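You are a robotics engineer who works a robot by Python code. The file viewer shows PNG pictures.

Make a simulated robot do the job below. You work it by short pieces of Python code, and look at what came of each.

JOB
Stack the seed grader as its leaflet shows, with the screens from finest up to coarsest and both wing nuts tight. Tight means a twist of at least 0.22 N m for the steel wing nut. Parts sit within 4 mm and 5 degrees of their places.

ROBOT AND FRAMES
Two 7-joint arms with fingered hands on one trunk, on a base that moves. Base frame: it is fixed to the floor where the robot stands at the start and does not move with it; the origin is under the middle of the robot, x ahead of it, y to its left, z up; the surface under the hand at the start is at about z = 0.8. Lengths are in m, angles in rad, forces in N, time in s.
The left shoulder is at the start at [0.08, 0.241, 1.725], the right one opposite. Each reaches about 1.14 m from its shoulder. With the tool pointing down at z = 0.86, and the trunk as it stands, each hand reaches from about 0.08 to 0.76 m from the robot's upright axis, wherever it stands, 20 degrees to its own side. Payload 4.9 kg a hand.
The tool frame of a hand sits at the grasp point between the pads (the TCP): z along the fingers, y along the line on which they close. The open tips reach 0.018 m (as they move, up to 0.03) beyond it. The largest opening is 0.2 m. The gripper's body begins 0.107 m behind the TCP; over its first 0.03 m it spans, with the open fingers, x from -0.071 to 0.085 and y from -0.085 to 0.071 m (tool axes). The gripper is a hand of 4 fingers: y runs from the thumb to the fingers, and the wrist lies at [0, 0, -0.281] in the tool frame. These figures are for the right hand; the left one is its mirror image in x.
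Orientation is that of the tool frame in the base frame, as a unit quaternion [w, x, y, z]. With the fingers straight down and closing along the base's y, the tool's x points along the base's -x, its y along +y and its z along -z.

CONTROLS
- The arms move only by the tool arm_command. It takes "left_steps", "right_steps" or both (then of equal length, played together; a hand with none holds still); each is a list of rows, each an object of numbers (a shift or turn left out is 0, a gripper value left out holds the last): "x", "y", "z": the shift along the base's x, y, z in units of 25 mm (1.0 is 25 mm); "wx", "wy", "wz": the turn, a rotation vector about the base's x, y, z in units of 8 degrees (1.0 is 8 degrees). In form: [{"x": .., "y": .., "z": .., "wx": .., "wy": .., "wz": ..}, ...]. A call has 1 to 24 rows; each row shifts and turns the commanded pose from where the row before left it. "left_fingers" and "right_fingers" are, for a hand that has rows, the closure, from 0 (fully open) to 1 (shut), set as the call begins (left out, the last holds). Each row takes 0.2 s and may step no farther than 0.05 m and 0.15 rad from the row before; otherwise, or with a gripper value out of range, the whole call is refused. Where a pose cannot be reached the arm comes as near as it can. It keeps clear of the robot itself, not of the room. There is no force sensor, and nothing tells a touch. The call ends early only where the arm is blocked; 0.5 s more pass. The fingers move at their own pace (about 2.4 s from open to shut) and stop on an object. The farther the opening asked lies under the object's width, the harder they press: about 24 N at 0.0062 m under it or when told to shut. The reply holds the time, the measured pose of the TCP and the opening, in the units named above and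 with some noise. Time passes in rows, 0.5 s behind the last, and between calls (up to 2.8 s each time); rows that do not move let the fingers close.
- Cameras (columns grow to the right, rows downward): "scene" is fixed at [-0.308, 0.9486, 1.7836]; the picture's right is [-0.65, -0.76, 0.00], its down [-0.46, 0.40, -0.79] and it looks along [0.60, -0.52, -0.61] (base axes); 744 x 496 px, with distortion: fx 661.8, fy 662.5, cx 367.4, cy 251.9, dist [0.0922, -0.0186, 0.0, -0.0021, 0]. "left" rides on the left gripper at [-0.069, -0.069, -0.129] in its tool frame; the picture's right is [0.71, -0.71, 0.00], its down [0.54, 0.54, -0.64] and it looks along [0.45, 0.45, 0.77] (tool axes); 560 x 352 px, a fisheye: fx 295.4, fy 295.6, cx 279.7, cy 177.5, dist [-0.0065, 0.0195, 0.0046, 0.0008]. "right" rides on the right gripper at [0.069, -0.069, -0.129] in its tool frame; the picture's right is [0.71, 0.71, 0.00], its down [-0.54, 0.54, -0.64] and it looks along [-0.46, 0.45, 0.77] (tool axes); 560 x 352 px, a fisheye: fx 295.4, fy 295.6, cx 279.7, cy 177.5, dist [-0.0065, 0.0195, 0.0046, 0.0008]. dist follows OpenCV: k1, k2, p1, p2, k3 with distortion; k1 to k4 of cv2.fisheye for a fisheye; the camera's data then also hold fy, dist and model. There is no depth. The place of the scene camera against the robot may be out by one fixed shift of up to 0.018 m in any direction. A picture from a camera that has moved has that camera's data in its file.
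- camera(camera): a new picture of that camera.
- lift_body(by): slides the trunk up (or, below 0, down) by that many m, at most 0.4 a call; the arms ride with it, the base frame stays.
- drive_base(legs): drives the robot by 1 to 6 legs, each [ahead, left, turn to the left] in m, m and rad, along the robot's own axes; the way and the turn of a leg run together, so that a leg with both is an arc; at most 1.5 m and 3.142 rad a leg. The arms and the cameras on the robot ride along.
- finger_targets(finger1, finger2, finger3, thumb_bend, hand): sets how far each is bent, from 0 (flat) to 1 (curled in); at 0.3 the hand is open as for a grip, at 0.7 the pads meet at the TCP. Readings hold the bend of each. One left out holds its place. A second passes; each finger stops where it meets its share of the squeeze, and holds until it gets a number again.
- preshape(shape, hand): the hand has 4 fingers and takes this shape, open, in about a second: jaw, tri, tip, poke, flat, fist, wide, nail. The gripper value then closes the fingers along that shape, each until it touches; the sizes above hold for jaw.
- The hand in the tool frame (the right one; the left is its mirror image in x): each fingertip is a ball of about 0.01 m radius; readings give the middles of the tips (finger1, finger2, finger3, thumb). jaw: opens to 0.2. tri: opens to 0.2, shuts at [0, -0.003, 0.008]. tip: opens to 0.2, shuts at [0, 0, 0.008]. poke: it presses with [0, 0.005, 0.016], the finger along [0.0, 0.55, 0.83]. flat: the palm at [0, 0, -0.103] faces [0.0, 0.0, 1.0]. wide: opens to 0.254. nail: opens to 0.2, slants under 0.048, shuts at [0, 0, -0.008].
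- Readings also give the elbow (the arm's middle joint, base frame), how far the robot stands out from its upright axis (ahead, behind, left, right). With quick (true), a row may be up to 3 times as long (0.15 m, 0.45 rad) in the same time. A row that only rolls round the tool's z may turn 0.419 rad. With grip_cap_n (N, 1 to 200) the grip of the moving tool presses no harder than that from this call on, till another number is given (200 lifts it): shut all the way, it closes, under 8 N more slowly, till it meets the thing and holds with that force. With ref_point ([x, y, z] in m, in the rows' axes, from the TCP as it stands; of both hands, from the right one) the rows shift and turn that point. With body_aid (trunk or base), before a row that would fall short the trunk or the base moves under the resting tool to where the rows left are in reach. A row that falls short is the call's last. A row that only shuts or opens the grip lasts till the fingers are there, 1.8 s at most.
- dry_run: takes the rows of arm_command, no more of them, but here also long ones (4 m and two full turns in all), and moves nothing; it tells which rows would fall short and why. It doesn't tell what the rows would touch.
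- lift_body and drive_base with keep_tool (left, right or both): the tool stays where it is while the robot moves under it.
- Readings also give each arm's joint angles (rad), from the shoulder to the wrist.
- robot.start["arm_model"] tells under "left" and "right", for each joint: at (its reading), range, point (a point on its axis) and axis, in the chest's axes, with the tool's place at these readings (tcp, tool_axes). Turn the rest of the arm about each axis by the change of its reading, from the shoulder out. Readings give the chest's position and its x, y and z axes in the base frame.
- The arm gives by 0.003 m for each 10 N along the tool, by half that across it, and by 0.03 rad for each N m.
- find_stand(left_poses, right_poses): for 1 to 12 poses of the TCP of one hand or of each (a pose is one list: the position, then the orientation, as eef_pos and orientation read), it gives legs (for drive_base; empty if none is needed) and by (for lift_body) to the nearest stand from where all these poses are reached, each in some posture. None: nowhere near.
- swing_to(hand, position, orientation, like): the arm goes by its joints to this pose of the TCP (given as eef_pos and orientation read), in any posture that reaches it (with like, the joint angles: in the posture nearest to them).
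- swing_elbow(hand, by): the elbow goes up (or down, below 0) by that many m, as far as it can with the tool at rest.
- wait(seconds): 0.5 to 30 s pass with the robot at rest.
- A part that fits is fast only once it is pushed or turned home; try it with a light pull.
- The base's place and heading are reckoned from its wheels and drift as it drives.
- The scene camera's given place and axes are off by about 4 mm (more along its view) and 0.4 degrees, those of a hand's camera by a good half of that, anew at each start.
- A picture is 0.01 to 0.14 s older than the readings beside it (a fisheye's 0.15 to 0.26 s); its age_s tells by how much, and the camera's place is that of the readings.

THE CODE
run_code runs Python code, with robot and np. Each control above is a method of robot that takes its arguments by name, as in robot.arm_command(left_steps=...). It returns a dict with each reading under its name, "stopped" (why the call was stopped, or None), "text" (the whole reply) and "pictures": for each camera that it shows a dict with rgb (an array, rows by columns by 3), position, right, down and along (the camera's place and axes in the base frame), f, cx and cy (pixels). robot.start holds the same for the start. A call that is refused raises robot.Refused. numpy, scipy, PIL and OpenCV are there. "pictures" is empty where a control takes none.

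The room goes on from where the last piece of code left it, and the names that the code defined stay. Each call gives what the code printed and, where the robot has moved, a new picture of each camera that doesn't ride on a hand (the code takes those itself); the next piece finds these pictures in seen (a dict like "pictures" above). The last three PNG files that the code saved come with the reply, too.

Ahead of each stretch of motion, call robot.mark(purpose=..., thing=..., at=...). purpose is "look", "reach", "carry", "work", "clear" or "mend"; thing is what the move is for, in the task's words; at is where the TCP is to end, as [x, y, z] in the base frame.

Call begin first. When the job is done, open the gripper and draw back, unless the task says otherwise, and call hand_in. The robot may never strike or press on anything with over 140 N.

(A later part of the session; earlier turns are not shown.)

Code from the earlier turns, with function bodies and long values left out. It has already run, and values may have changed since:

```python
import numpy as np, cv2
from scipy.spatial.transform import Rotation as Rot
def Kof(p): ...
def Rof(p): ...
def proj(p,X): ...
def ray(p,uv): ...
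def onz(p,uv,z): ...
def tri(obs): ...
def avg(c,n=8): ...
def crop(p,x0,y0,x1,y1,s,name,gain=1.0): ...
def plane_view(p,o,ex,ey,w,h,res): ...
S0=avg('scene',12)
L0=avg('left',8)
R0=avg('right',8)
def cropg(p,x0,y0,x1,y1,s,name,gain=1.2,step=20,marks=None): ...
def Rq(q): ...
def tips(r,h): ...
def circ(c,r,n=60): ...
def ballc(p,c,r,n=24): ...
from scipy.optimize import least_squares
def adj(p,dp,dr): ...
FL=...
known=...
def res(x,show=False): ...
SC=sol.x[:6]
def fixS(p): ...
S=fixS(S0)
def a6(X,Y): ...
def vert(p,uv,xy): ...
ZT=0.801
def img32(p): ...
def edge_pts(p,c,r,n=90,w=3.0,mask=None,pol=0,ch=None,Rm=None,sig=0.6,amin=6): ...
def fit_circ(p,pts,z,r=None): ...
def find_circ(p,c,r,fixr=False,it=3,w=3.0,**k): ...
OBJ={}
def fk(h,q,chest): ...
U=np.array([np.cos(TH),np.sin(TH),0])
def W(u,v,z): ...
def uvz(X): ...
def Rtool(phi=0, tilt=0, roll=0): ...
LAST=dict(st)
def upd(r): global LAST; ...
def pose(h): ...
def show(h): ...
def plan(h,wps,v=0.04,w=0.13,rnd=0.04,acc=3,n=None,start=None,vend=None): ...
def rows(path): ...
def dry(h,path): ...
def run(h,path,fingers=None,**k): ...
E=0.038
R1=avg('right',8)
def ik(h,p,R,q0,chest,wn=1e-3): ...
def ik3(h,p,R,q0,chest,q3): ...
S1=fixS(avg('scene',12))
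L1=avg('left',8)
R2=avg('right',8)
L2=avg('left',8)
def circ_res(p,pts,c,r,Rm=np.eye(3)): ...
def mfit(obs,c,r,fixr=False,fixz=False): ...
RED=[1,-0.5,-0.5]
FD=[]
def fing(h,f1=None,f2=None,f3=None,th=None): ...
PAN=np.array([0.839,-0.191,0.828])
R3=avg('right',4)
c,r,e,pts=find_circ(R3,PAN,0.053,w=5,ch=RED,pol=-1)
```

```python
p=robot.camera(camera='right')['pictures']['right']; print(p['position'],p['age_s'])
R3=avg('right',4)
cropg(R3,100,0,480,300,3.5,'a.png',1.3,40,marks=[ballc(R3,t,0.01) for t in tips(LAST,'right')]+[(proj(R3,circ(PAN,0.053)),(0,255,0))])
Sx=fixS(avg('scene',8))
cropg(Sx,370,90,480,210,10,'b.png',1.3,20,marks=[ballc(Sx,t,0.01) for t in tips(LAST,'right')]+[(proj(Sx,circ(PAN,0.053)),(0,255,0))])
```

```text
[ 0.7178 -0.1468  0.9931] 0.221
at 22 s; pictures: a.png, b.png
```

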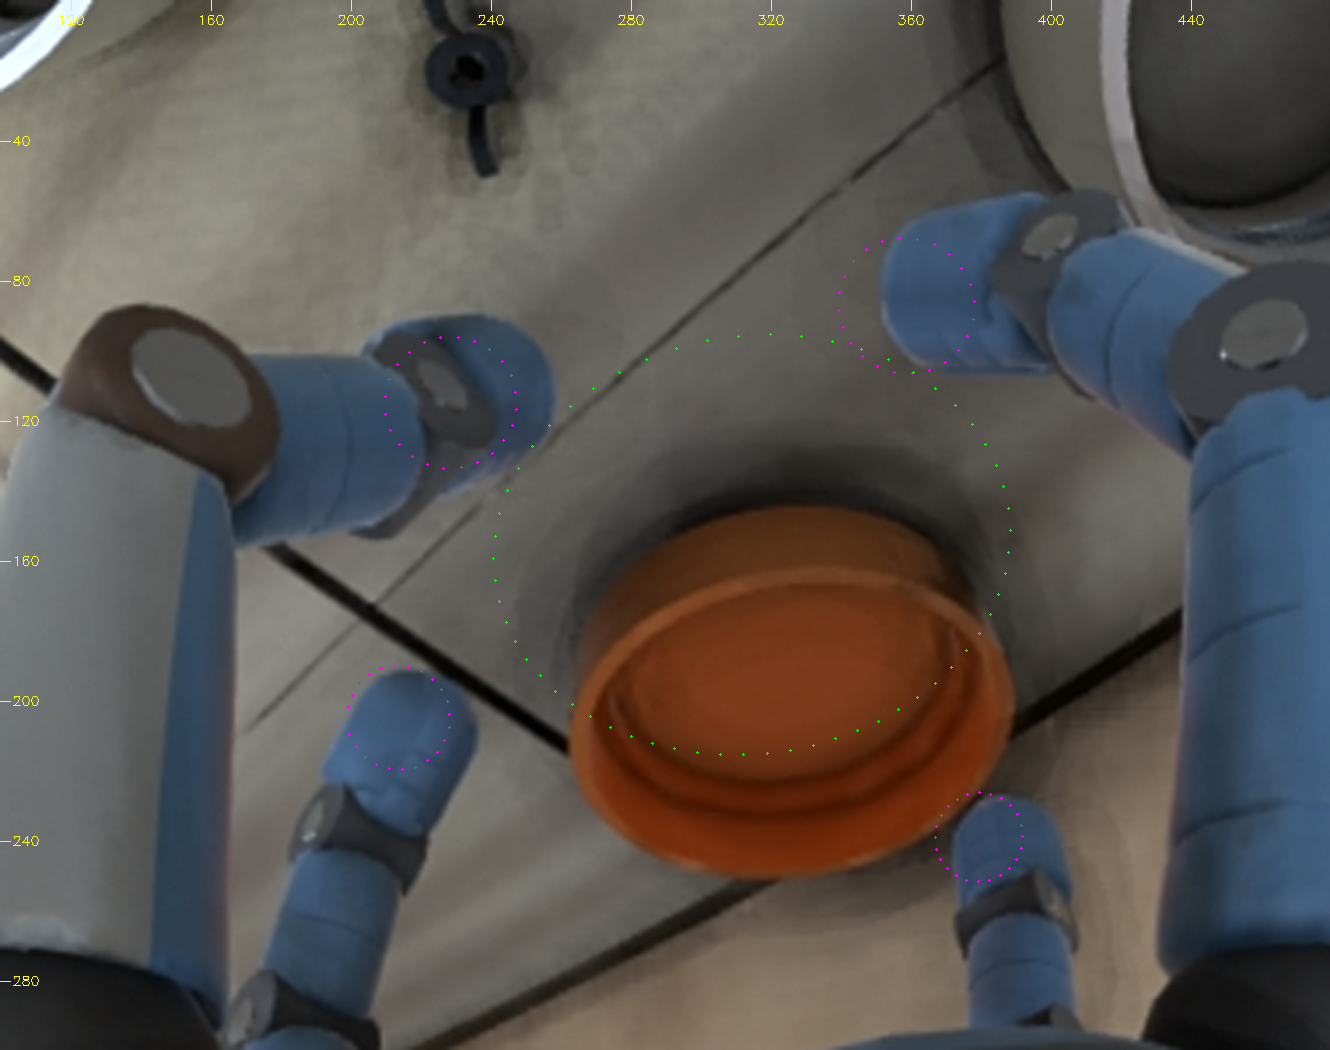

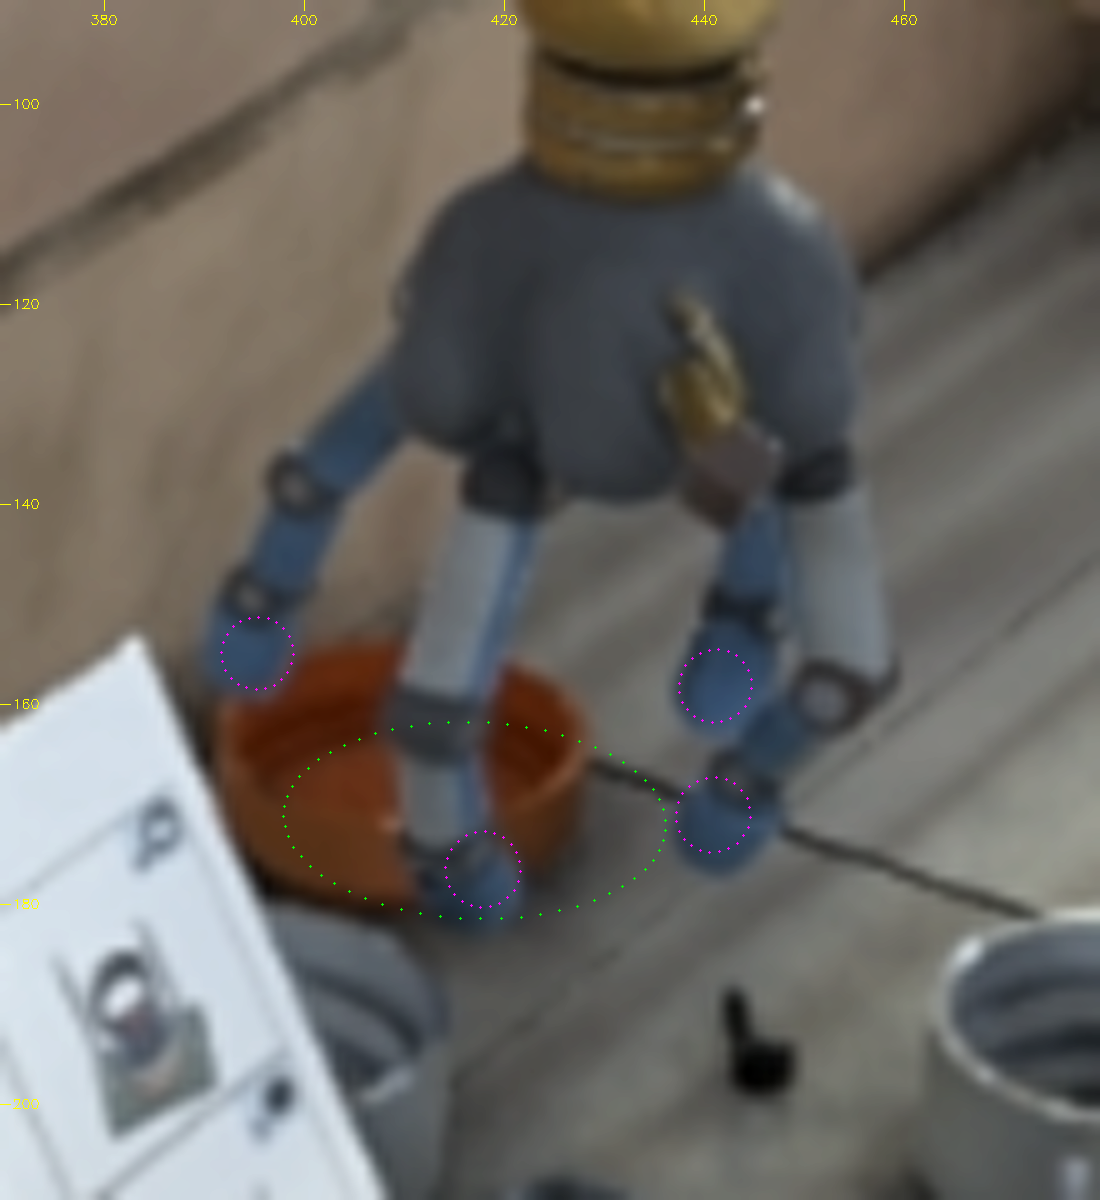

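```python
g=onz(R3,[(263,215),(389,203),(322,250),(335,161)],0.828); print(uvz(g))
c0,r0,_=fit_circ(R3,np.array([(263,215),(389,203),(322,250),(335,161),(285,178),(280,240),(370,234),(372,173)]),0.828); print(uvz(c0),r0)
c,r,e,pts=find_circ(R3,c0,0.053,w=4,ch=RED,pol=-1); print(uvz(c),r,e,len(pts))
c2,r2,e2,pts2=find_circ(Sx,c,0.053,w=2,ch=RED,pol=-1,mask=lambda a:np.cos(a-np.radians(-45))>-0.2); print(uvz(c2),r2,e2,len(pts2))
print('wall',uvz(onz(R3,[(330,249),(430,178),(230,296)],ZT)))
cropg(R3,230,120,430,290,7,'a.png',1.3,20,marks=[(proj(R3,circ(c,r)),(0,255,0))])
```

```text
[[ 0.78174596 -0.44527098  0.828     ]
 [ 0.84627988 -0.36197541  0.828     ]
 [ 0.85519789 -0.44193505  0.828     ]
 [ 0.7794059  -0.36860525  0.828     ]]
[ 0.81706746 -0.40595519  0.828     ] 0.052844161305826594
[ 0.81700609 -0.4062014   0.828     ] 0.053058068665474675 0.00013444398546185593 75
[ 0.81316708 -0.40682575  0.828     ] 0.0526253180011713 0.0004686410546080322 39
wall [[ 0.89155219 -0.45629802  0.801     ]
 [ 0.87785037 -0.32385774  0.801     ]
 [ 0.88543329 -0.62812589  0.801     ]]
at 22 s; pictures: a.png
```

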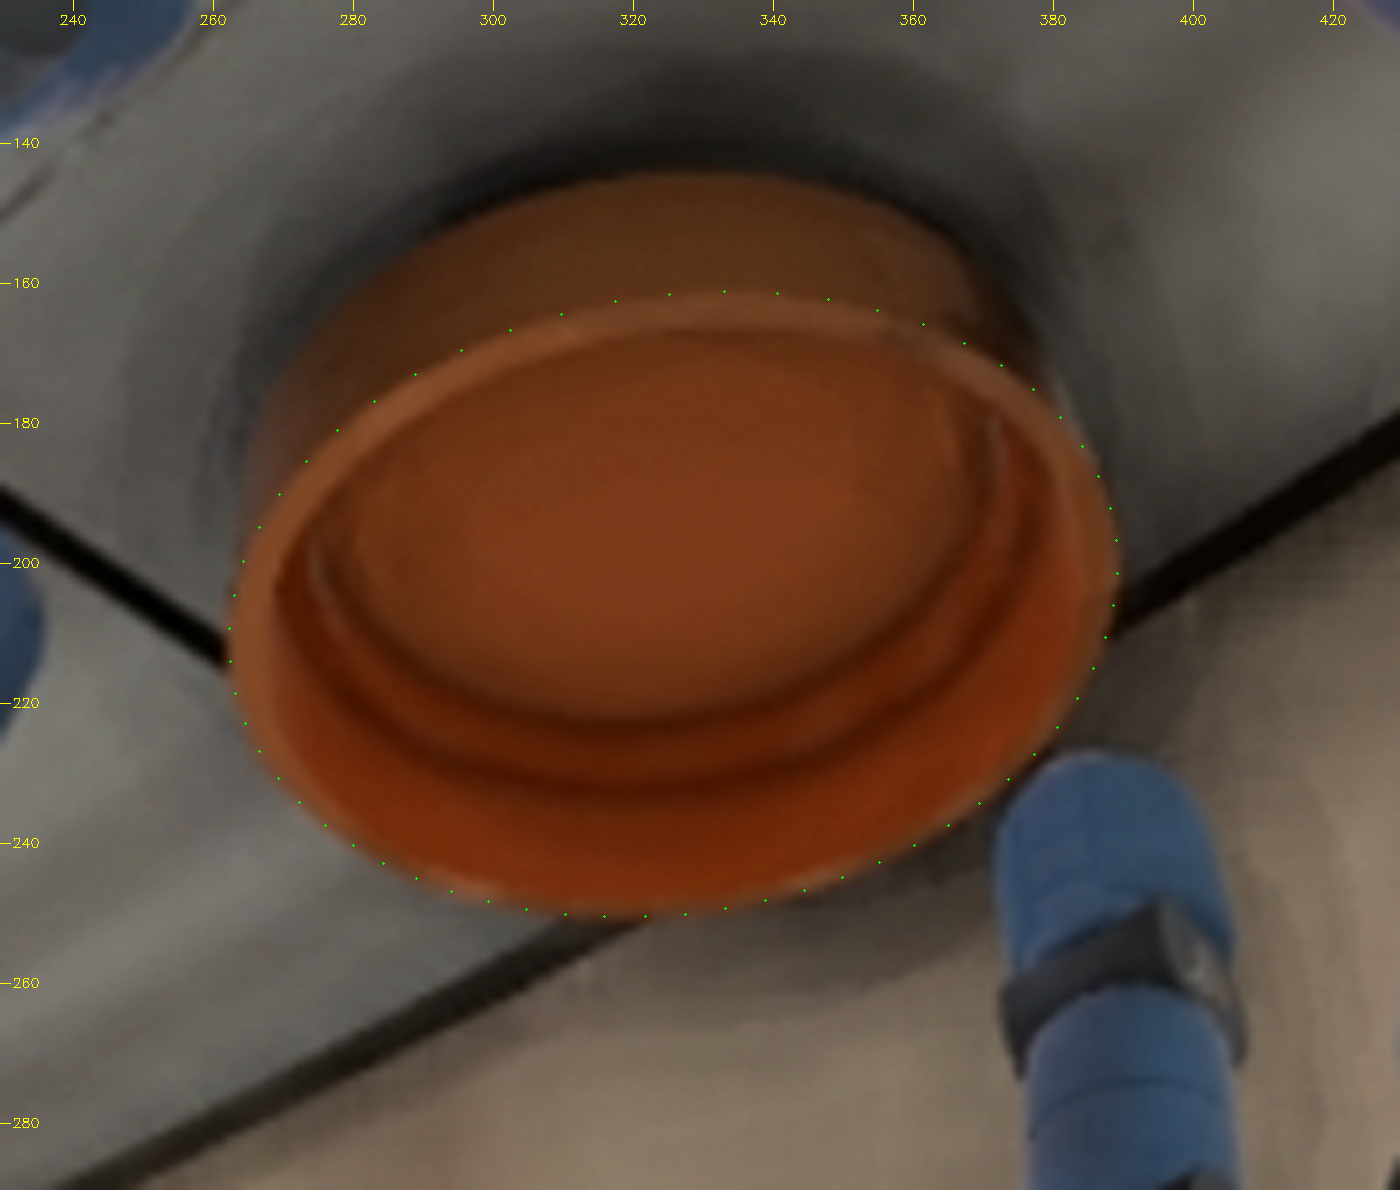

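```python
def adjc(p,x,dn=None):
    R=Rof(p); q=dict(p); R2_=Rot.from_rotvec(x[3:6]).as_matrix()@R; pos=p['position']+x[:3]@R
    if dn is not None: pos=pos+dn[:3]; R2_=R2_@Rot.from_rotvec(dn[3:6]).as_matrix().T
    q['position']=pos; q['right'],q['down'],q['along']=R2_; return q
def unfix(p): 
    q=dict(p)
    for k in ['position','right','down','along']: q[k]=S0[k]
    return q
PICS={'S0':('S',S0),'S1':('S',unfix(S1)),'Sx':('S',unfix(Sx)),'L0':('L',L0),'L1':('L',L1),'L2':('L',L2),'R0':('R',R0),'R1':('R',R1),'R2':('R',R2),'R3':('R',R3)}
cropg(R1,120,0,420,160,4.5,'a.png',1.2,20)
cropg(L1,0,0,440,250,3.2,'b.png',1.2,20)
cropg(R0,130,0,420,280,4.5,'c.png',1.2,20)
```

```text
at 22 s; pictures: a.png, b.png, c.png
```

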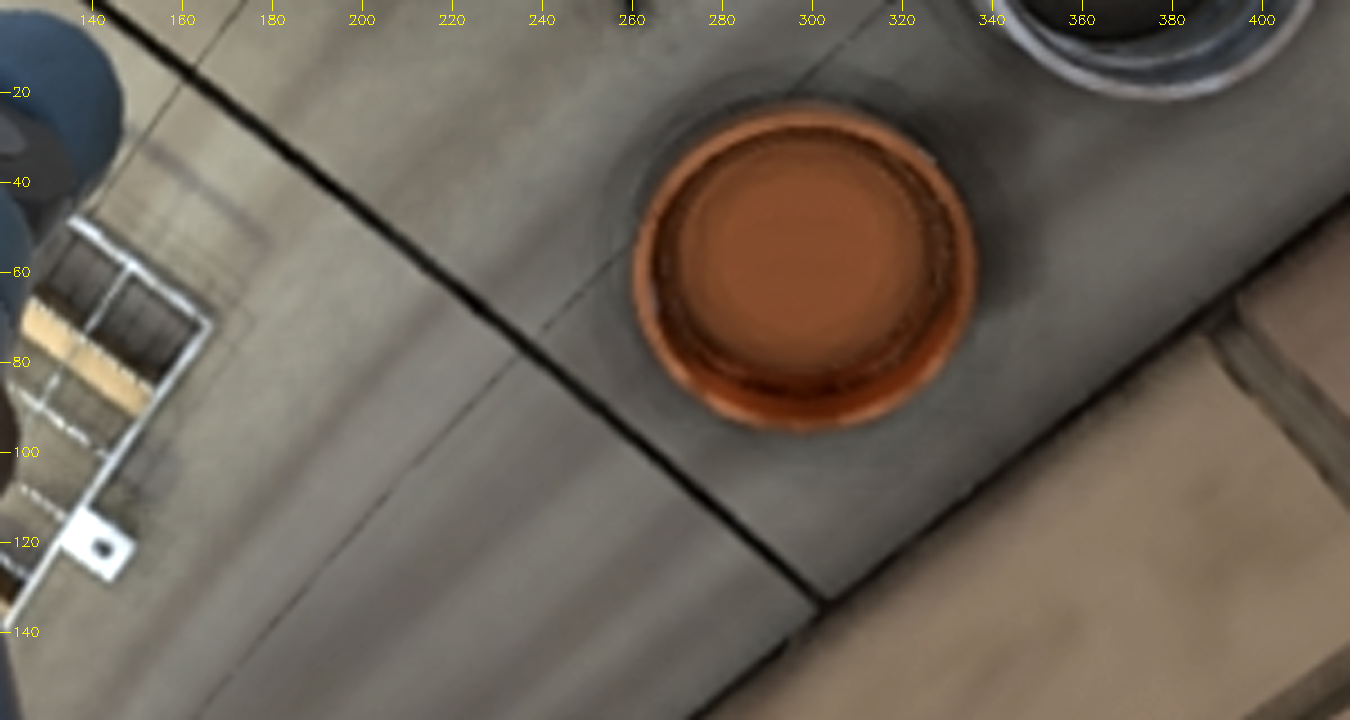

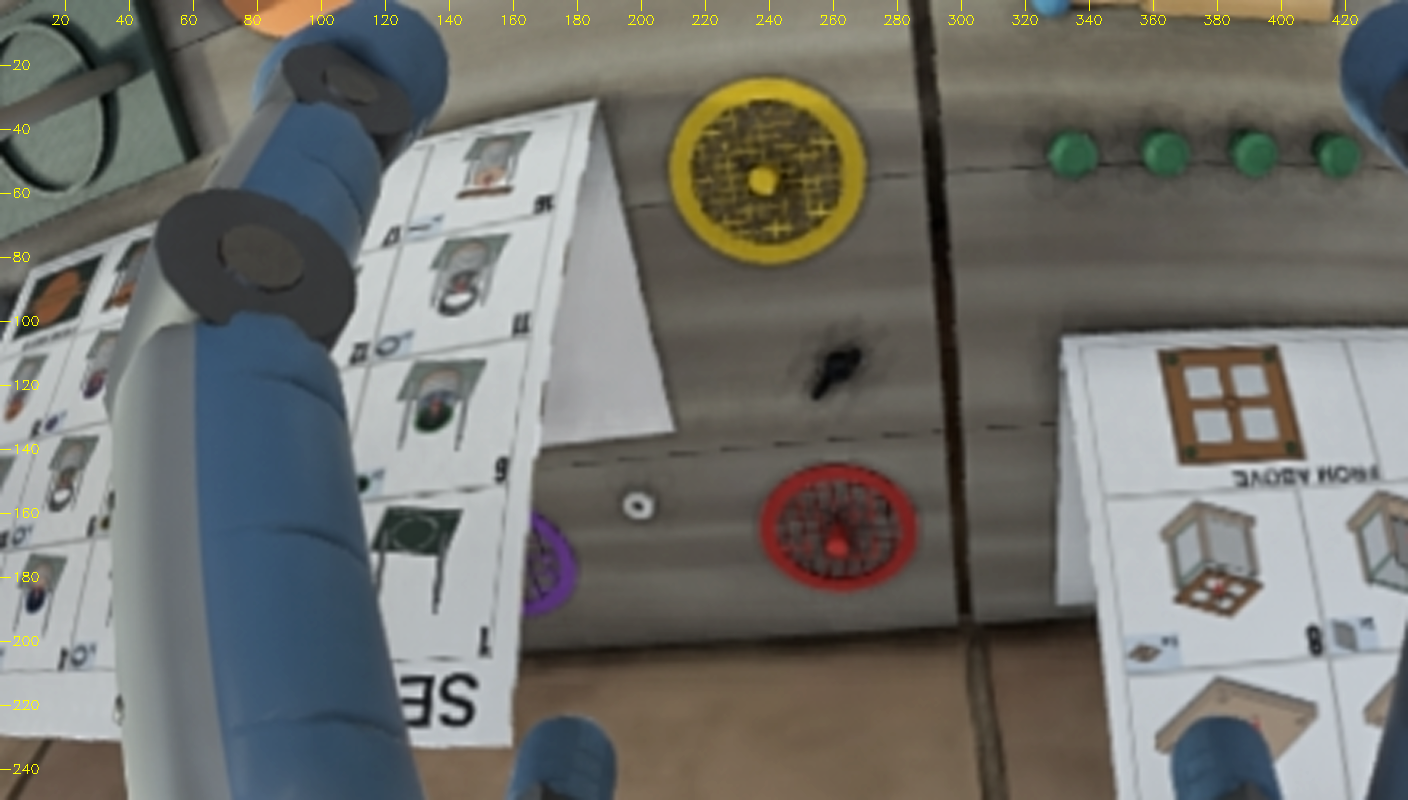

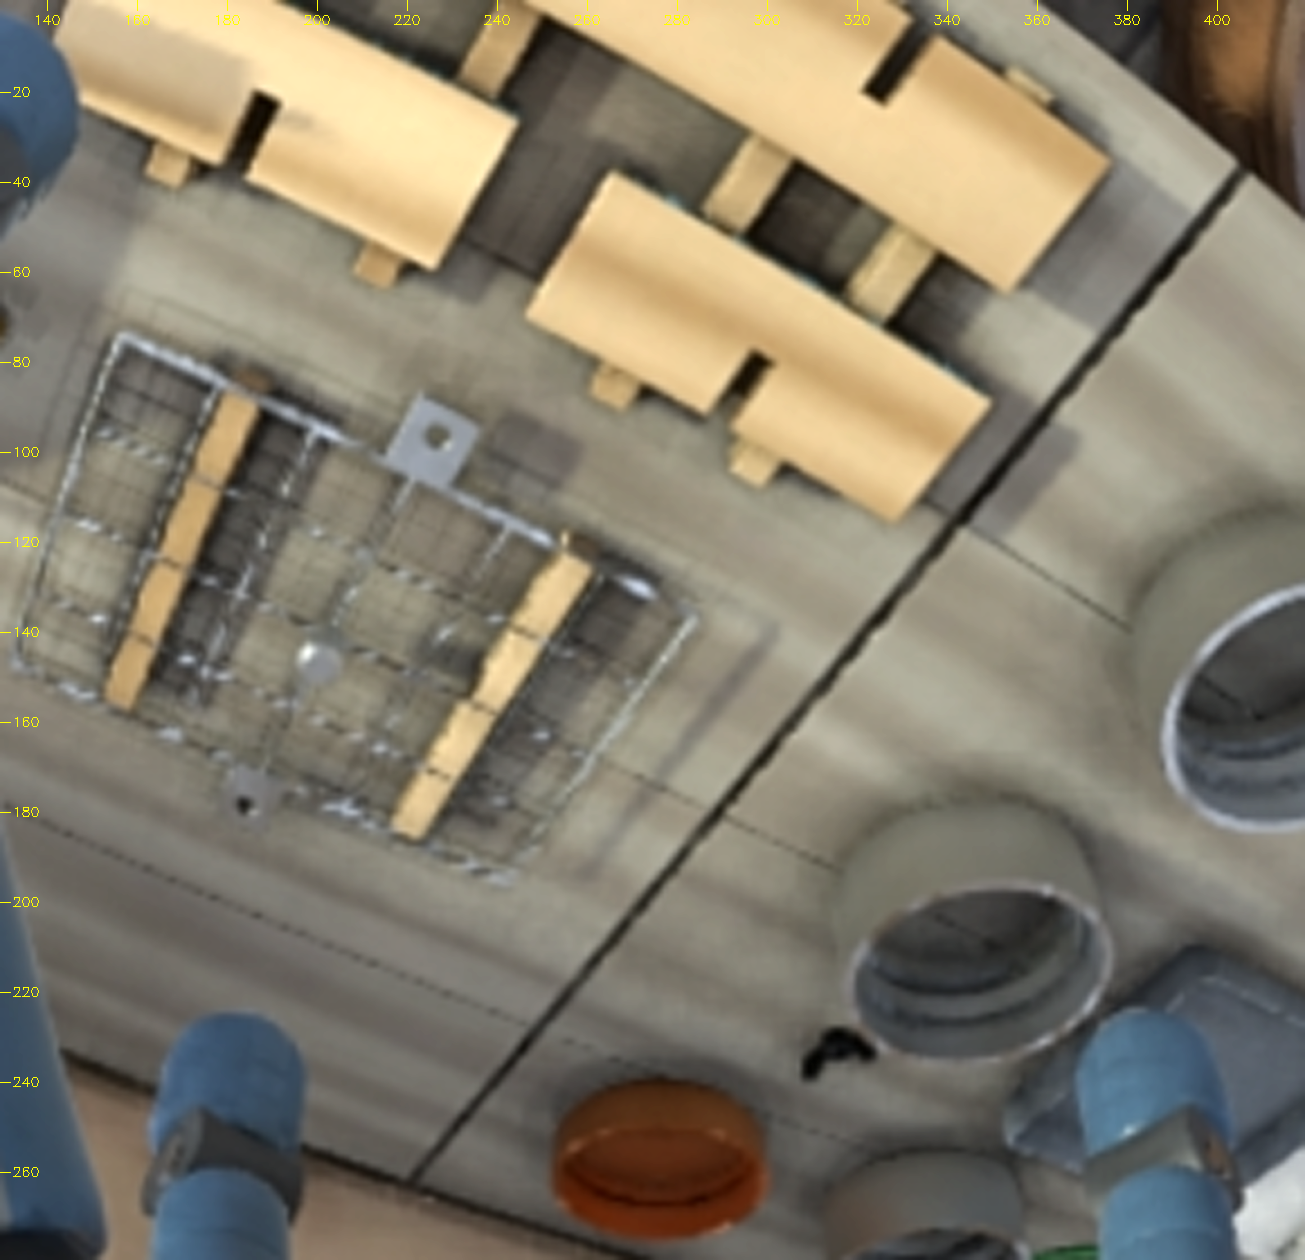

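```python
def px(X,Y,x0,y0,s): return (x0+(X+.5)/s-.5,y0+(Y+.5)/s-.5)
PT=[]
for n,(a,b) in FL.items():
    if n not in('oc',): PT+=[(n,'S0',a),(n,'L0',b)]
l1=lambda X,Y:px(X,Y,0,0,3.2); l2=lambda X,Y:px(X,Y,0,0,2.5); r0=lambda X,Y:px(X,Y,130,0,4.5); r1=lambda X,Y:px(X,Y,120,0,4.5); s1=lambda X,Y:px(X,Y,385,140,8)
PT+=[('w1','L1',l1(638,506)),('red','L1',l1(837,547)),('stand','L1',l1(676,431)),('peg','L1',l1(1073,157)),('stand','L2',l2(470,506)),('peg','L2',l2(912,236)),('ball','L2',l2(893,46)),
 ('yk','L1',l1(763,182)),('yk','L2',l2(543,266)),('yk','S0',px(613,768,150,240,5)),
 ('tab','R0',r0(243,804)),('tab','R1',r1(104,548)),('tab','S1',s1(899,92)),('tab2','R0',r0(438,436)),('tab2','S1',s1(1339,231)),
 ('mc','R0',r0(508,882)),('mc','R1',r1(210,325)),('mc','S1',s1(808,222)),('mc2','R0',r0(695,618)),('mc2','S1',s1(1176,347)),
 ('seam','R0',r0(410,1187)),('seam','R1',r1(826,608)),('seam','R2',px(833,955,130,0,4.5)),('seam','S1',s1(143,142)),
 ('nut2','R2',px(521,38,130,0,4.5)),('nut2','R3',px(468,72,100,0,3.5)),
 ('bc','S0',a6(112,1028)),('bc','L1',l1(184,163))]
CI=[]
def addc(n,pic,p,c,r,**k):
    c,r,e,pts=find_circ(p,c,r,**k); CI.append((n,pic,pts[::2])); return c,r,e,len(pts)
PAN0=np.array([0.839,-0.191,0.828]); PAN1=W(0.817,-0.406,0.828)
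far=lambda a:np.cos(a-np.radians(-45))>-0.2
print(addc('pan0','R1',R1,PAN0,.053,ch=RED,pol=-1),addc('pan0','R2',R2,PAN0,.053,ch=[1,0,0],pol=-1),addc('pan0','S1',S1,PAN0,.053,w=2,ch=RED,pol=-1,mask=far))
print(addc('pan0','R0',R0,PAN0,.053,w=2,ch=RED,pol=-1,mask=lambda a:np.cos(a-np.radians(45))>-0.1))
print(addc('pan1','R3',R3,PAN1,.053,ch=RED,pol=-1))
YEL=[.5,.5,-1]
for n,p in (('S0',S),('L1',L1),('L2',L2)): print(n,addc('yel',n,p,OBJ['yellow'],.0475,w=4 if n!='S0' else 2,ch=YEL,pol=-1))
for n,p in (('S0',S),('L0',L0),('L1',L1),('L2',L2)): print(n,addc('redc',n,p,OBJ['red'],.0475,w=3,ch=RED,pol=-1))
for n,p in (('S0',S),('L0',L0)): print(n,addc('whi',n,p,OBJ['white'],.0475,w=3,ch=[.3,.3,.3],pol=-1))
C0={'pan0':np.r_[PAN0,.053],'pan1':np.r_[PAN1,.053],'yel':np.r_[OBJ['yellow'],.0475],'redc':np.r_[OBJ['red'],.0475],'whi':np.r_[OBJ['white'],.0475]}
def bundle(verbose=True):
    pn=sorted({x[0] for x in PT}); cn=sorted({x[0] for x in CI}); hp=[k for k,v in PICS.items() if v[0]!='S']
    def cams(x):
        cal={'S':x[0:6],'L':x[6:12],'R':x[12:18]}; o={}
        for k,(t,p) in PICS.items(): o[k]=adjc(p,cal[t],None if t=='S' else x[18+6*hp.index(k):24+6*hp.index(k)])
        return o
    x0=np.zeros(18+6*len(hp)); x0[:3]=Rof(S0)@SC[:3]; x0[3:6]=-Rof(S0)@SC[3:6]; cm=cams(x0); n0=len(x0)
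    x0=np.r_[x0,np.concatenate([tri([(cm[k],uv) for m,k,uv in PT if m==n])[0] for n in pn]),np.concatenate([C0[n] for n in cn])]; n1=n0+3*len(pn)
    def f(x,vb=False):
        cm=cams(x); o=[x[:3]/.012,x[3:6]/.006,x[6:9]/.002,x[9:12]/.004,x[12:15]/.002,x[15:18]/.004,(x[18:n0].reshape(-1,6)/[.0007,.0007,.0007,.0015,.0015,.0015]).ravel()]
        o.append([(x[6]-0)/.0003,(x[12]+.003)/.0003,x[10]/.002,x[16]/.002])
        for n,k,uv in PT:
            i=n0+3*pn.index(n); e=proj(cm[k],x[i:i+3])[0]-uv; o.append(e/.5)
            if vb and np.abs(e).max()>0.8: print('  big',n,k,e.round(1))
        for n,k,pts in CI:
            i=n1+4*cn.index(n); e=circ_res(cm[k],pts,x[i:i+3],x[i+3]); o.append(e/1.0)
            if vb: print('  circ',n,k,np.median(np.abs(e)).round(2),e.mean().round(2))
        for X,uv in known: o.append((proj(cm['S0'],X)[0]-uv)/1.2)
        i=n1+4*cn.index('pan0'); j=n1+4*cn.index('pan1'); o.append((x[i+2:i+4]-x[j+2:j+4])/.0002)
        return np.concatenate(o)
    so=least_squares(f,x0,x_scale=.005,loss='soft_l1'); x=so.x; f(x,verbose)
    return {'S':x[0:6],'L':x[6:12],'R':x[12:18]},{n:x[n0+3*i:n0+3*i+3] for i,n in enumerate(pn)},{n:x[n1+4*i:n1+4*i+4] for i,n in enumerate(cn)},cams(x)
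CAL,PP,CC,CM=bundle()
for k,v in CAL.items(): print(k,v.round(4))
for k,v in PP.items(): print(k,uvz(v).round(4))
for k,v in CC.items(): print(k,uvz(v[:3]).round(4),v[3].round(4))
```

```text
(array([ 0.83846405, -0.19248018,  0.828     ]), np.float64(0.05360198088181538), np.float64(0.00013980948010259772), 90) (array([ 0.83921181, -0.19099358,  0.828     ]), np.float64(0.05319043544389006), np.float64(0.00016934826482274332), 66) (array([ 0.83614993, -0.19145625,  0.828     ]), np.float64(0.052484695575576716), np.float64(0.00030094874387197323), 51)
(array([ 0.8384807 , -0.19191424,  0.828     ]), np.float64(0.05232104562622215), np.float64(0.00039944029454153096), 48)
(array([ 0.88889713, -0.20580027,  0.828     ]), np.float64(0.0530575506041362), np.float64(0.00013537963098898126), 75)
S0 (array([0.45078434, 0.55390583, 0.803     ]), np.float64(0.0476382301745975), np.float64(0.00019435483197972891), 90)
L1 (array([0.44744801, 0.55110035, 0.803     ]), np.float64(0.04760994746951891), np.float64(0.00015642223952688425), 90)
L2 (array([0.4463733 , 0.55164744, 0.803     ]), np.float64(0.047690289747620046), np.float64(0.00011709948069731427), 90)
S0 (array([0.66459487, 0.61344007, 0.803     ]), np.float64(0.047733728000967014), np.float64(0.0002525239458721733), 90)
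L0 (array([0.66575558, 0.61585726, 0.803     ]), np.float64(0.0478254656912361), np.float64(0.00021651775476681442), 90)
L1 (array([0.66140094, 0.6108748 , 0.803     ]), np.float64(0.047808271417303955), np.float64(0.0002243851478124538), 90)
L2 (array([0.66037475, 0.611692  , 0.803     ]), np.float64(0.047923234454830724), np.float64(0.00020350469907566213), 90)
S0 (array([0.30863539, 0.50962363, 0.803     ]), np.float64(0.0475955887854687), np.float64(0.00016863338045676468), 90)
L0 (array([0.30945582, 0.51009287, 0.803     ]), np.float64(0.0477619089430423), np.float64(0.00025226610558075346), 90)
  big seam R0 [ 0.1 -1.2]
  circ pan0 R1 0.12 -0.12
  circ pan0 R2 0.13 0.04
  circ pan0 S1 0.11 0.06
  circ pan0 R0 0.16 0.12
  circ pan1 R3 0.14 0.02
  circ yel S0 0.13 -0.06
  circ yel L1 0.06 0.02
  circ yel L2 0.09 0.01
  circ redc S0 0.14 -0.03
  circ redc L0 0.17 0.06
  circ redc L1 0.13 -0.01
  circ redc L2 0.16 -0.07
  circ whi S0 0.06 0.03
  circ whi L0 0.07 -0.04
S [-0.0132 -0.0034  0.0168 -0.0045  0.0052  0.0031]
L [ 0.      0.0013  0.002   0.001  -0.0034 -0.0018]
R [-0.0029 -0.0007  0.0001  0.0008 -0.0017 -0.0019]
TL [0.6644 0.3589 1.0663]
ball [0.4888 0.5721 0.8119]
barh [ 0.3135 -0.0607  0.8131]
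bc [0.4879 0.1127 0.8121]
lidk [0.3917 0.219  0.827 ]
mc [ 0.6391 -0.5317  0.8152]
mc2 [ 0.4997 -0.5334  0.8147]
nut2 [ 0.6629 -0.3542  0.799 ]
peg [0.5634 0.5798 0.8186]
red [0.7845 0.4433 0.8194]
seam [ 0.8813 -0.4711  0.797 ]
stand [0.706  0.3599 0.805 ]
tab [ 0.6566 -0.6359  0.8149]
tab2 [ 0.4845 -0.6356  0.815 ]
w1 [0.7516 0.3274 0.81  ]
white [0.4169 0.4234 0.8189]
yk [0.5654 0.4346 0.8176]
pan0 [ 0.7711 -0.3828  0.8263] 0.0536
pan1 [ 0.8156 -0.4086  0.8263] 0.0536
redc [0.786  0.4438 0.8045] 0.0476
whi [0.4167 0.4245 0.8047] 0.0476
yel [0.5649 0.4347 0.8042] 0.0474
at 22 s; pictures: none, as the robot has not moved
```

```python
def cam(h,n=6): return adjc(avg(h,n),CAL[h[0].upper()])
robot.mark(purpose='reach',thing='pan',at=list(W(0.742,-0.4086,0.829)))
path=plan('right',[(W(0.741,-0.406,0.852),None),(W(0.743,-0.4096,0.8275),None)],v=0.015,rnd=0.015)
dry('right',path)
fing('right',f2=0.53)
run('right',path)
R4=cam('right')
c,r,e,pts=find_circ(R4,W(0.8156,-0.4086,0.8263),0.053,w=4,ch=RED,pol=-1); print(uvz(c),r,e,len(pts))
cropg(R4,100,0,480,320,3.5,'a.png',1.3,40,marks=[ballc(R4,t,0.01) for t in tips(LAST,'right')]+[(proj(R4,circ(c,r)),(0,255,0))])
```

```text
6 rows: every row is in reach
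right fingertips at the last pose, as now bent (base frame): [[0.804, -0.168, 0.821], [0.927, -0.199, 0.822], [0.831, -0.284, 0.821], [0.783, -0.234, 0.821]]
bend [0.5, 0.45, 0.5, 0.6] tips [[0.059, 0.0004, 0.0088], [-0.0003, 0.0688, 0.0146], [-0.06, -0.0004, 0.0084], [-0.0001, -0.0355, 0.0084]] w 0.0538 fingers
right t 24.7 uvz [ 0.7425 -0.4093  0.8288] err mm [-0.5  0.3  1.3] rot err deg [-0.16  0.02  0.25] w 0.0538
  bend [0.5, 0.53, 0.5, 0.6] tips [[0.059, 0.0004, 0.0088], [0.0002, 0.0516, 0.0076], [-0.06, -0.0004, 0.0084], [-0.0001, -0.0355, 0.0084]]
  q [0.003, 0.778, -0.075, 0.543, 0.054, -1.316, -0.199] elbow [0.4244, -0.2366, 1.2573] chest z 1.5446
[ 0.82097115 -0.41170308  0.8263    ] 0.05469297832306049 0.0001238944100358172 63
at 25 s; pictures: scene, a.png
```

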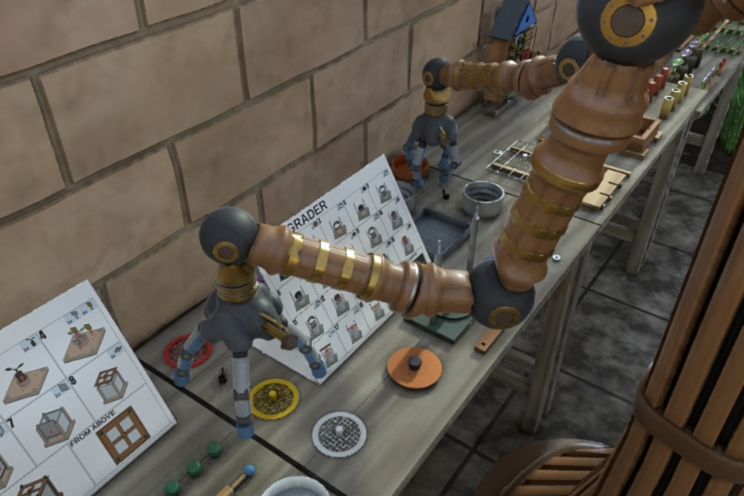

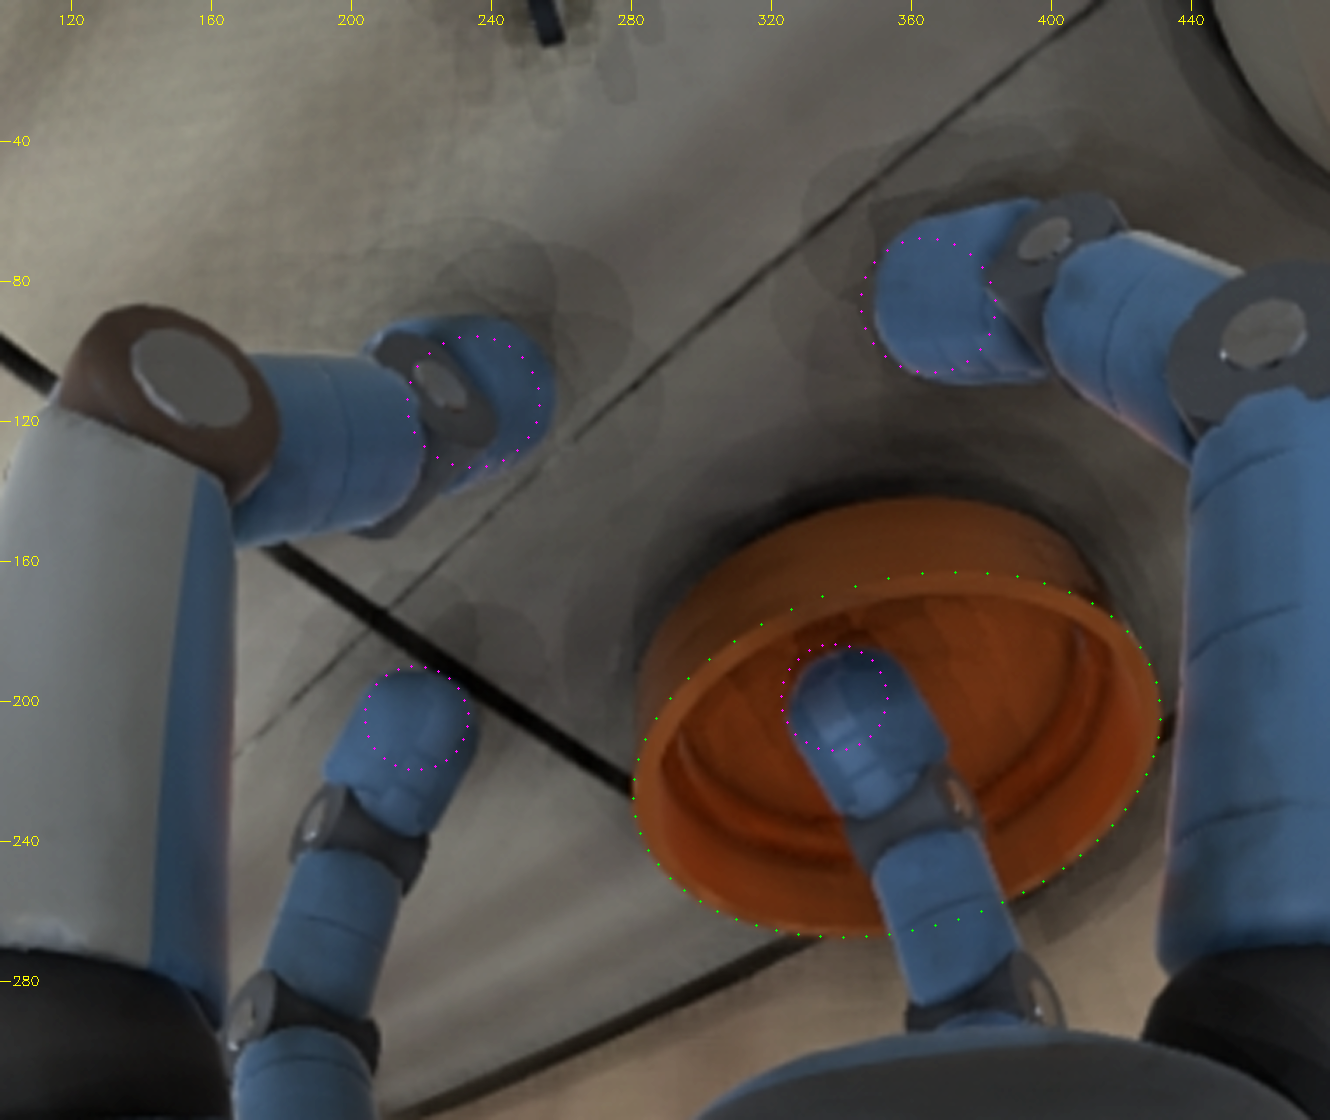

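```python
fing('right',0.56,0.72,0.56,0.705)
R4=cam('right')
cropg(R4,100,0,480,320,3.5,'a.png',1.3,40,marks=[ballc(R4,t,0.01) for t in tips(LAST,'right')])
```

```text
bend [0.56, 0.6, 0.56, 0.7] tips [[0.0455, -0.0001, 0.008], [-0.0001, 0.0326, 0.0124], [-0.0453, -0.0008, 0.0075], [-0.0006, -0.009, 0.0081]] w 0.0311 fingers
at 26 s; pictures: scene, a.png
```

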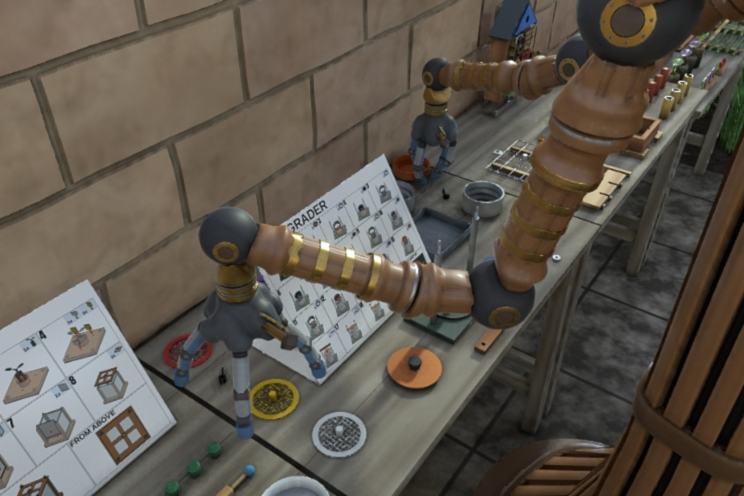

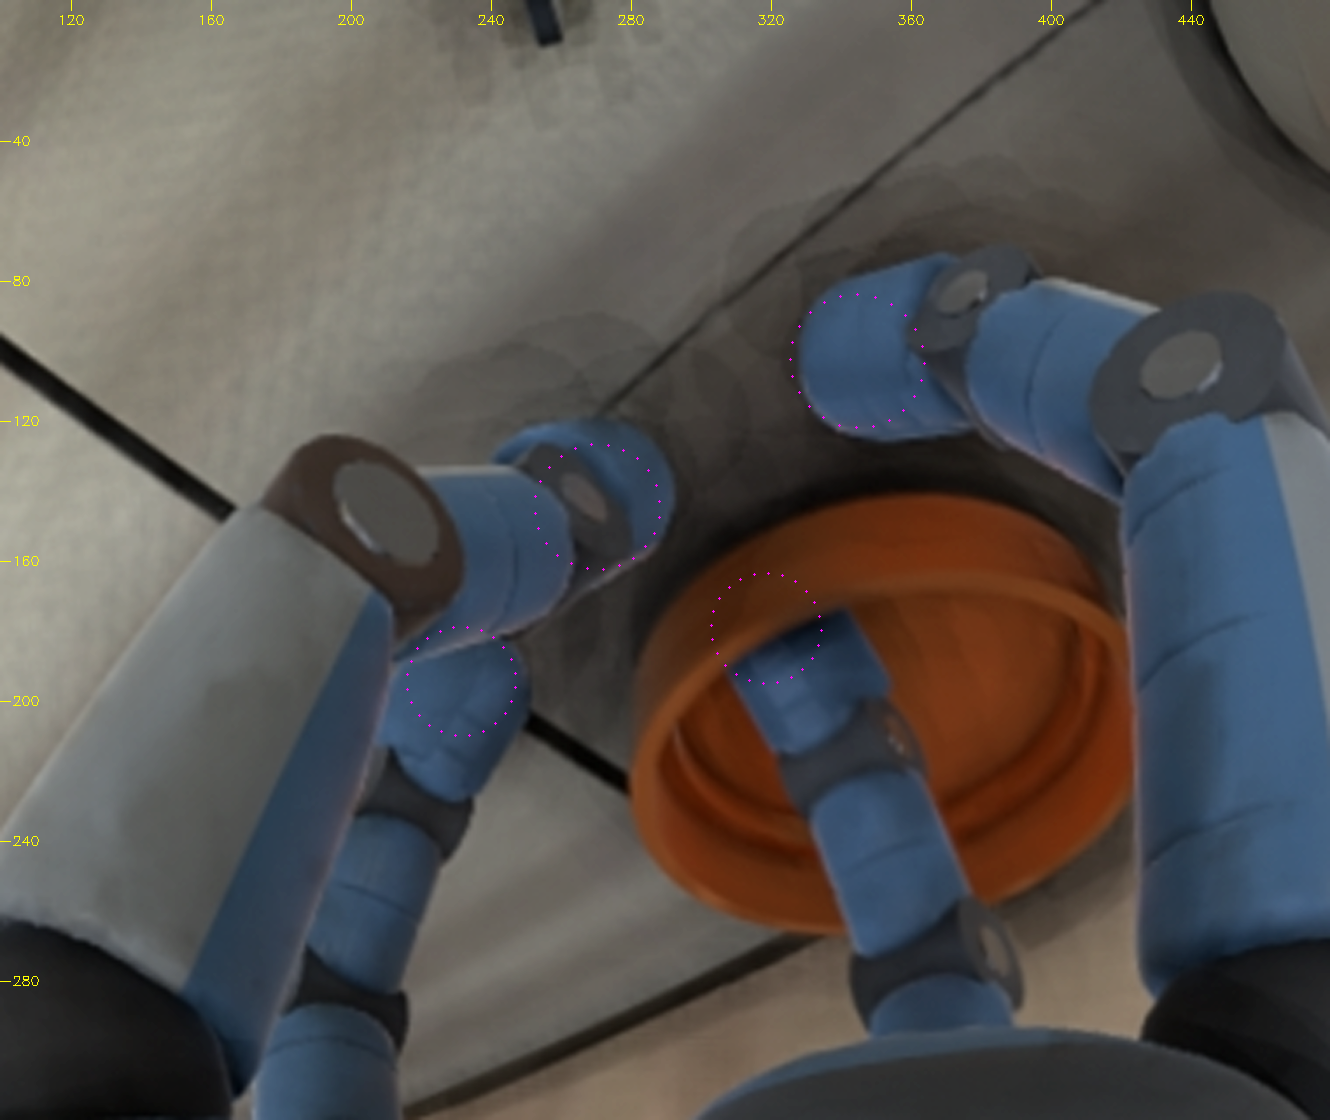

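```python
upd(robot.wait(seconds=0.7)); show('right')
R4=cam('right')
cropg(R4,100,0,480,320,3.5,'a.png',1.3,40,marks=[ballc(R4,t,0.01) for t in tips(LAST,'right')])
```

```text
right t 26.9 uvz [ 0.7429 -0.4093  0.8284] err mm [-0.1  0.3  0.9] rot err deg [-0.16  0.02  0.25] w 0.0311
  bend [0.56, 0.65, 0.56, 0.7] tips [[0.0455, -0.0001, 0.008], [0.0009, 0.0185, 0.0107], [-0.0453, -0.0008, 0.0075], [0.0004, -0.0103, 0.008]]
  q [0.002, 0.782, -0.075, 0.538, 0.054, -1.312, -0.199] elbow [0.4259, -0.239, 1.2551] chest z 1.5446
at 27 s; pictures: scene, a.png
```

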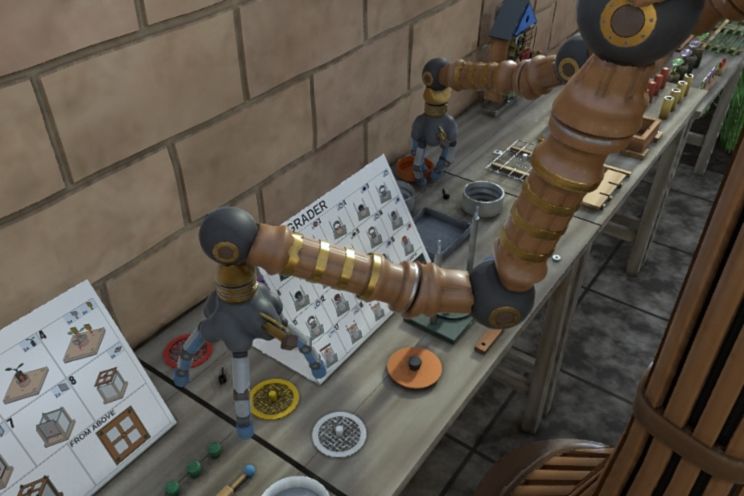

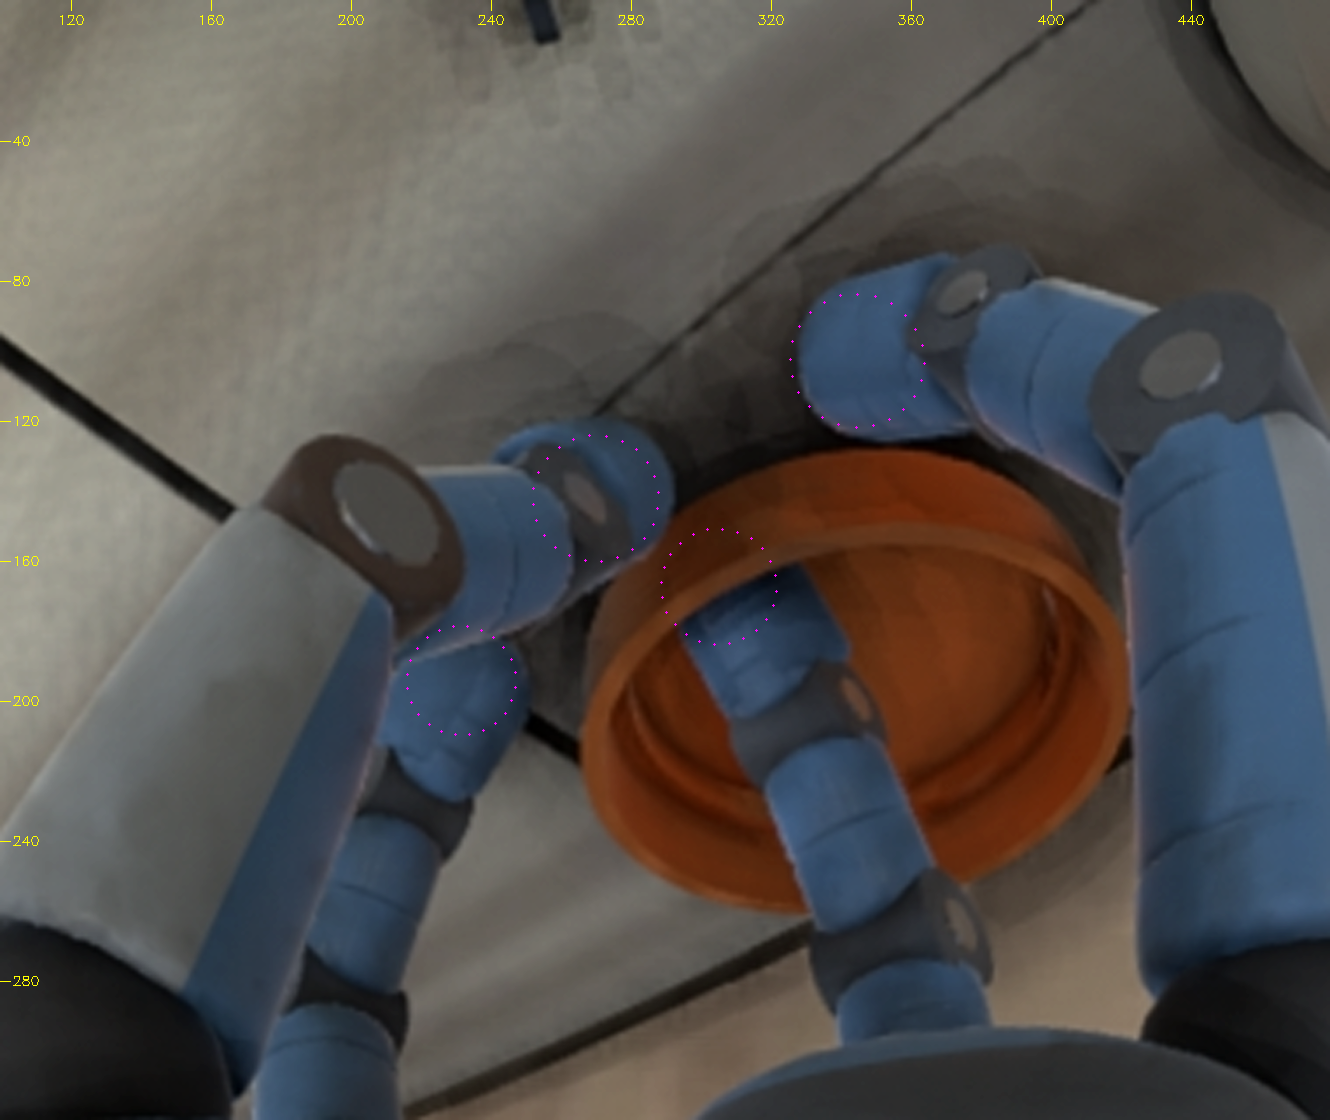

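```python
fing('right',0.63,0.72,0.63,0.705)
R4=cam('right')
def held(p,h,c,r,n0=None,it=3,w=4,**k):
    # fit a tilted circle of known radius; gives centre and normal in the base frame
    c=np.array(c,float); Rm=np.eye(3) if n0 is None else n0
    for i in range(it):
        pts=edge_pts(p,c,r,w=w if i==0 else 2.5,Rm=Rm,n=120,**k)
        f=lambda x:np.r_[circ_res(p,pts,x[:3],r,Rot.from_rotvec([x[3],x[4],0]).as_matrix()),0.5*x[3:]]
        so=least_squares(f,np.r_[c,Rot.from_matrix(Rm).as_rotvec()[:2]],loss='cauchy',f_scale=0.3,x_scale=[.01,.01,.01,.1,.1])
        c=so.x[:3]; Rm=Rot.from_rotvec([so.x[3],so.x[4],0]).as_matrix()
    P_,Rt=pose(h)
    print('centre',uvz(c).round(4),'in tool',((c-P_)@Rt).round(4),'normal lean deg (u,v)',np.degrees(uvz(Rm[:,2])[:2]).round(2),'res',np.median(np.abs(so.fun)).round(2),len(pts))
    return c,Rm,pts
c,Rm,pts=held(R4,'right',W(0.795,-0.409,0.829),0.0533,w=6,ch=RED,pol=-1)
cropg(R4,180,70,460,290,5,'a.png',1.3,40,marks=[pts,(proj(R4,c+(circ([0,0,0],0.0533))@Rm.T),(0,255,0))])
```

```text
bend [0.62, 0.7, 0.61, 0.7] tips [[0.0295, -0.0022, 0.0095], [-0.0002, 0.01, 0.0073], [-0.0309, -0.0009, 0.0092], [0.0003, -0.0101, 0.0086]] w 0.0159 fingers
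centre [ 0.7953 -0.4081  0.8299] in tool [ 0.001   0.0524 -0.0011] normal lean deg (u,v) [-0.08  0.46] res 0.08 58
at 28 s; pictures: scene, a.png
```

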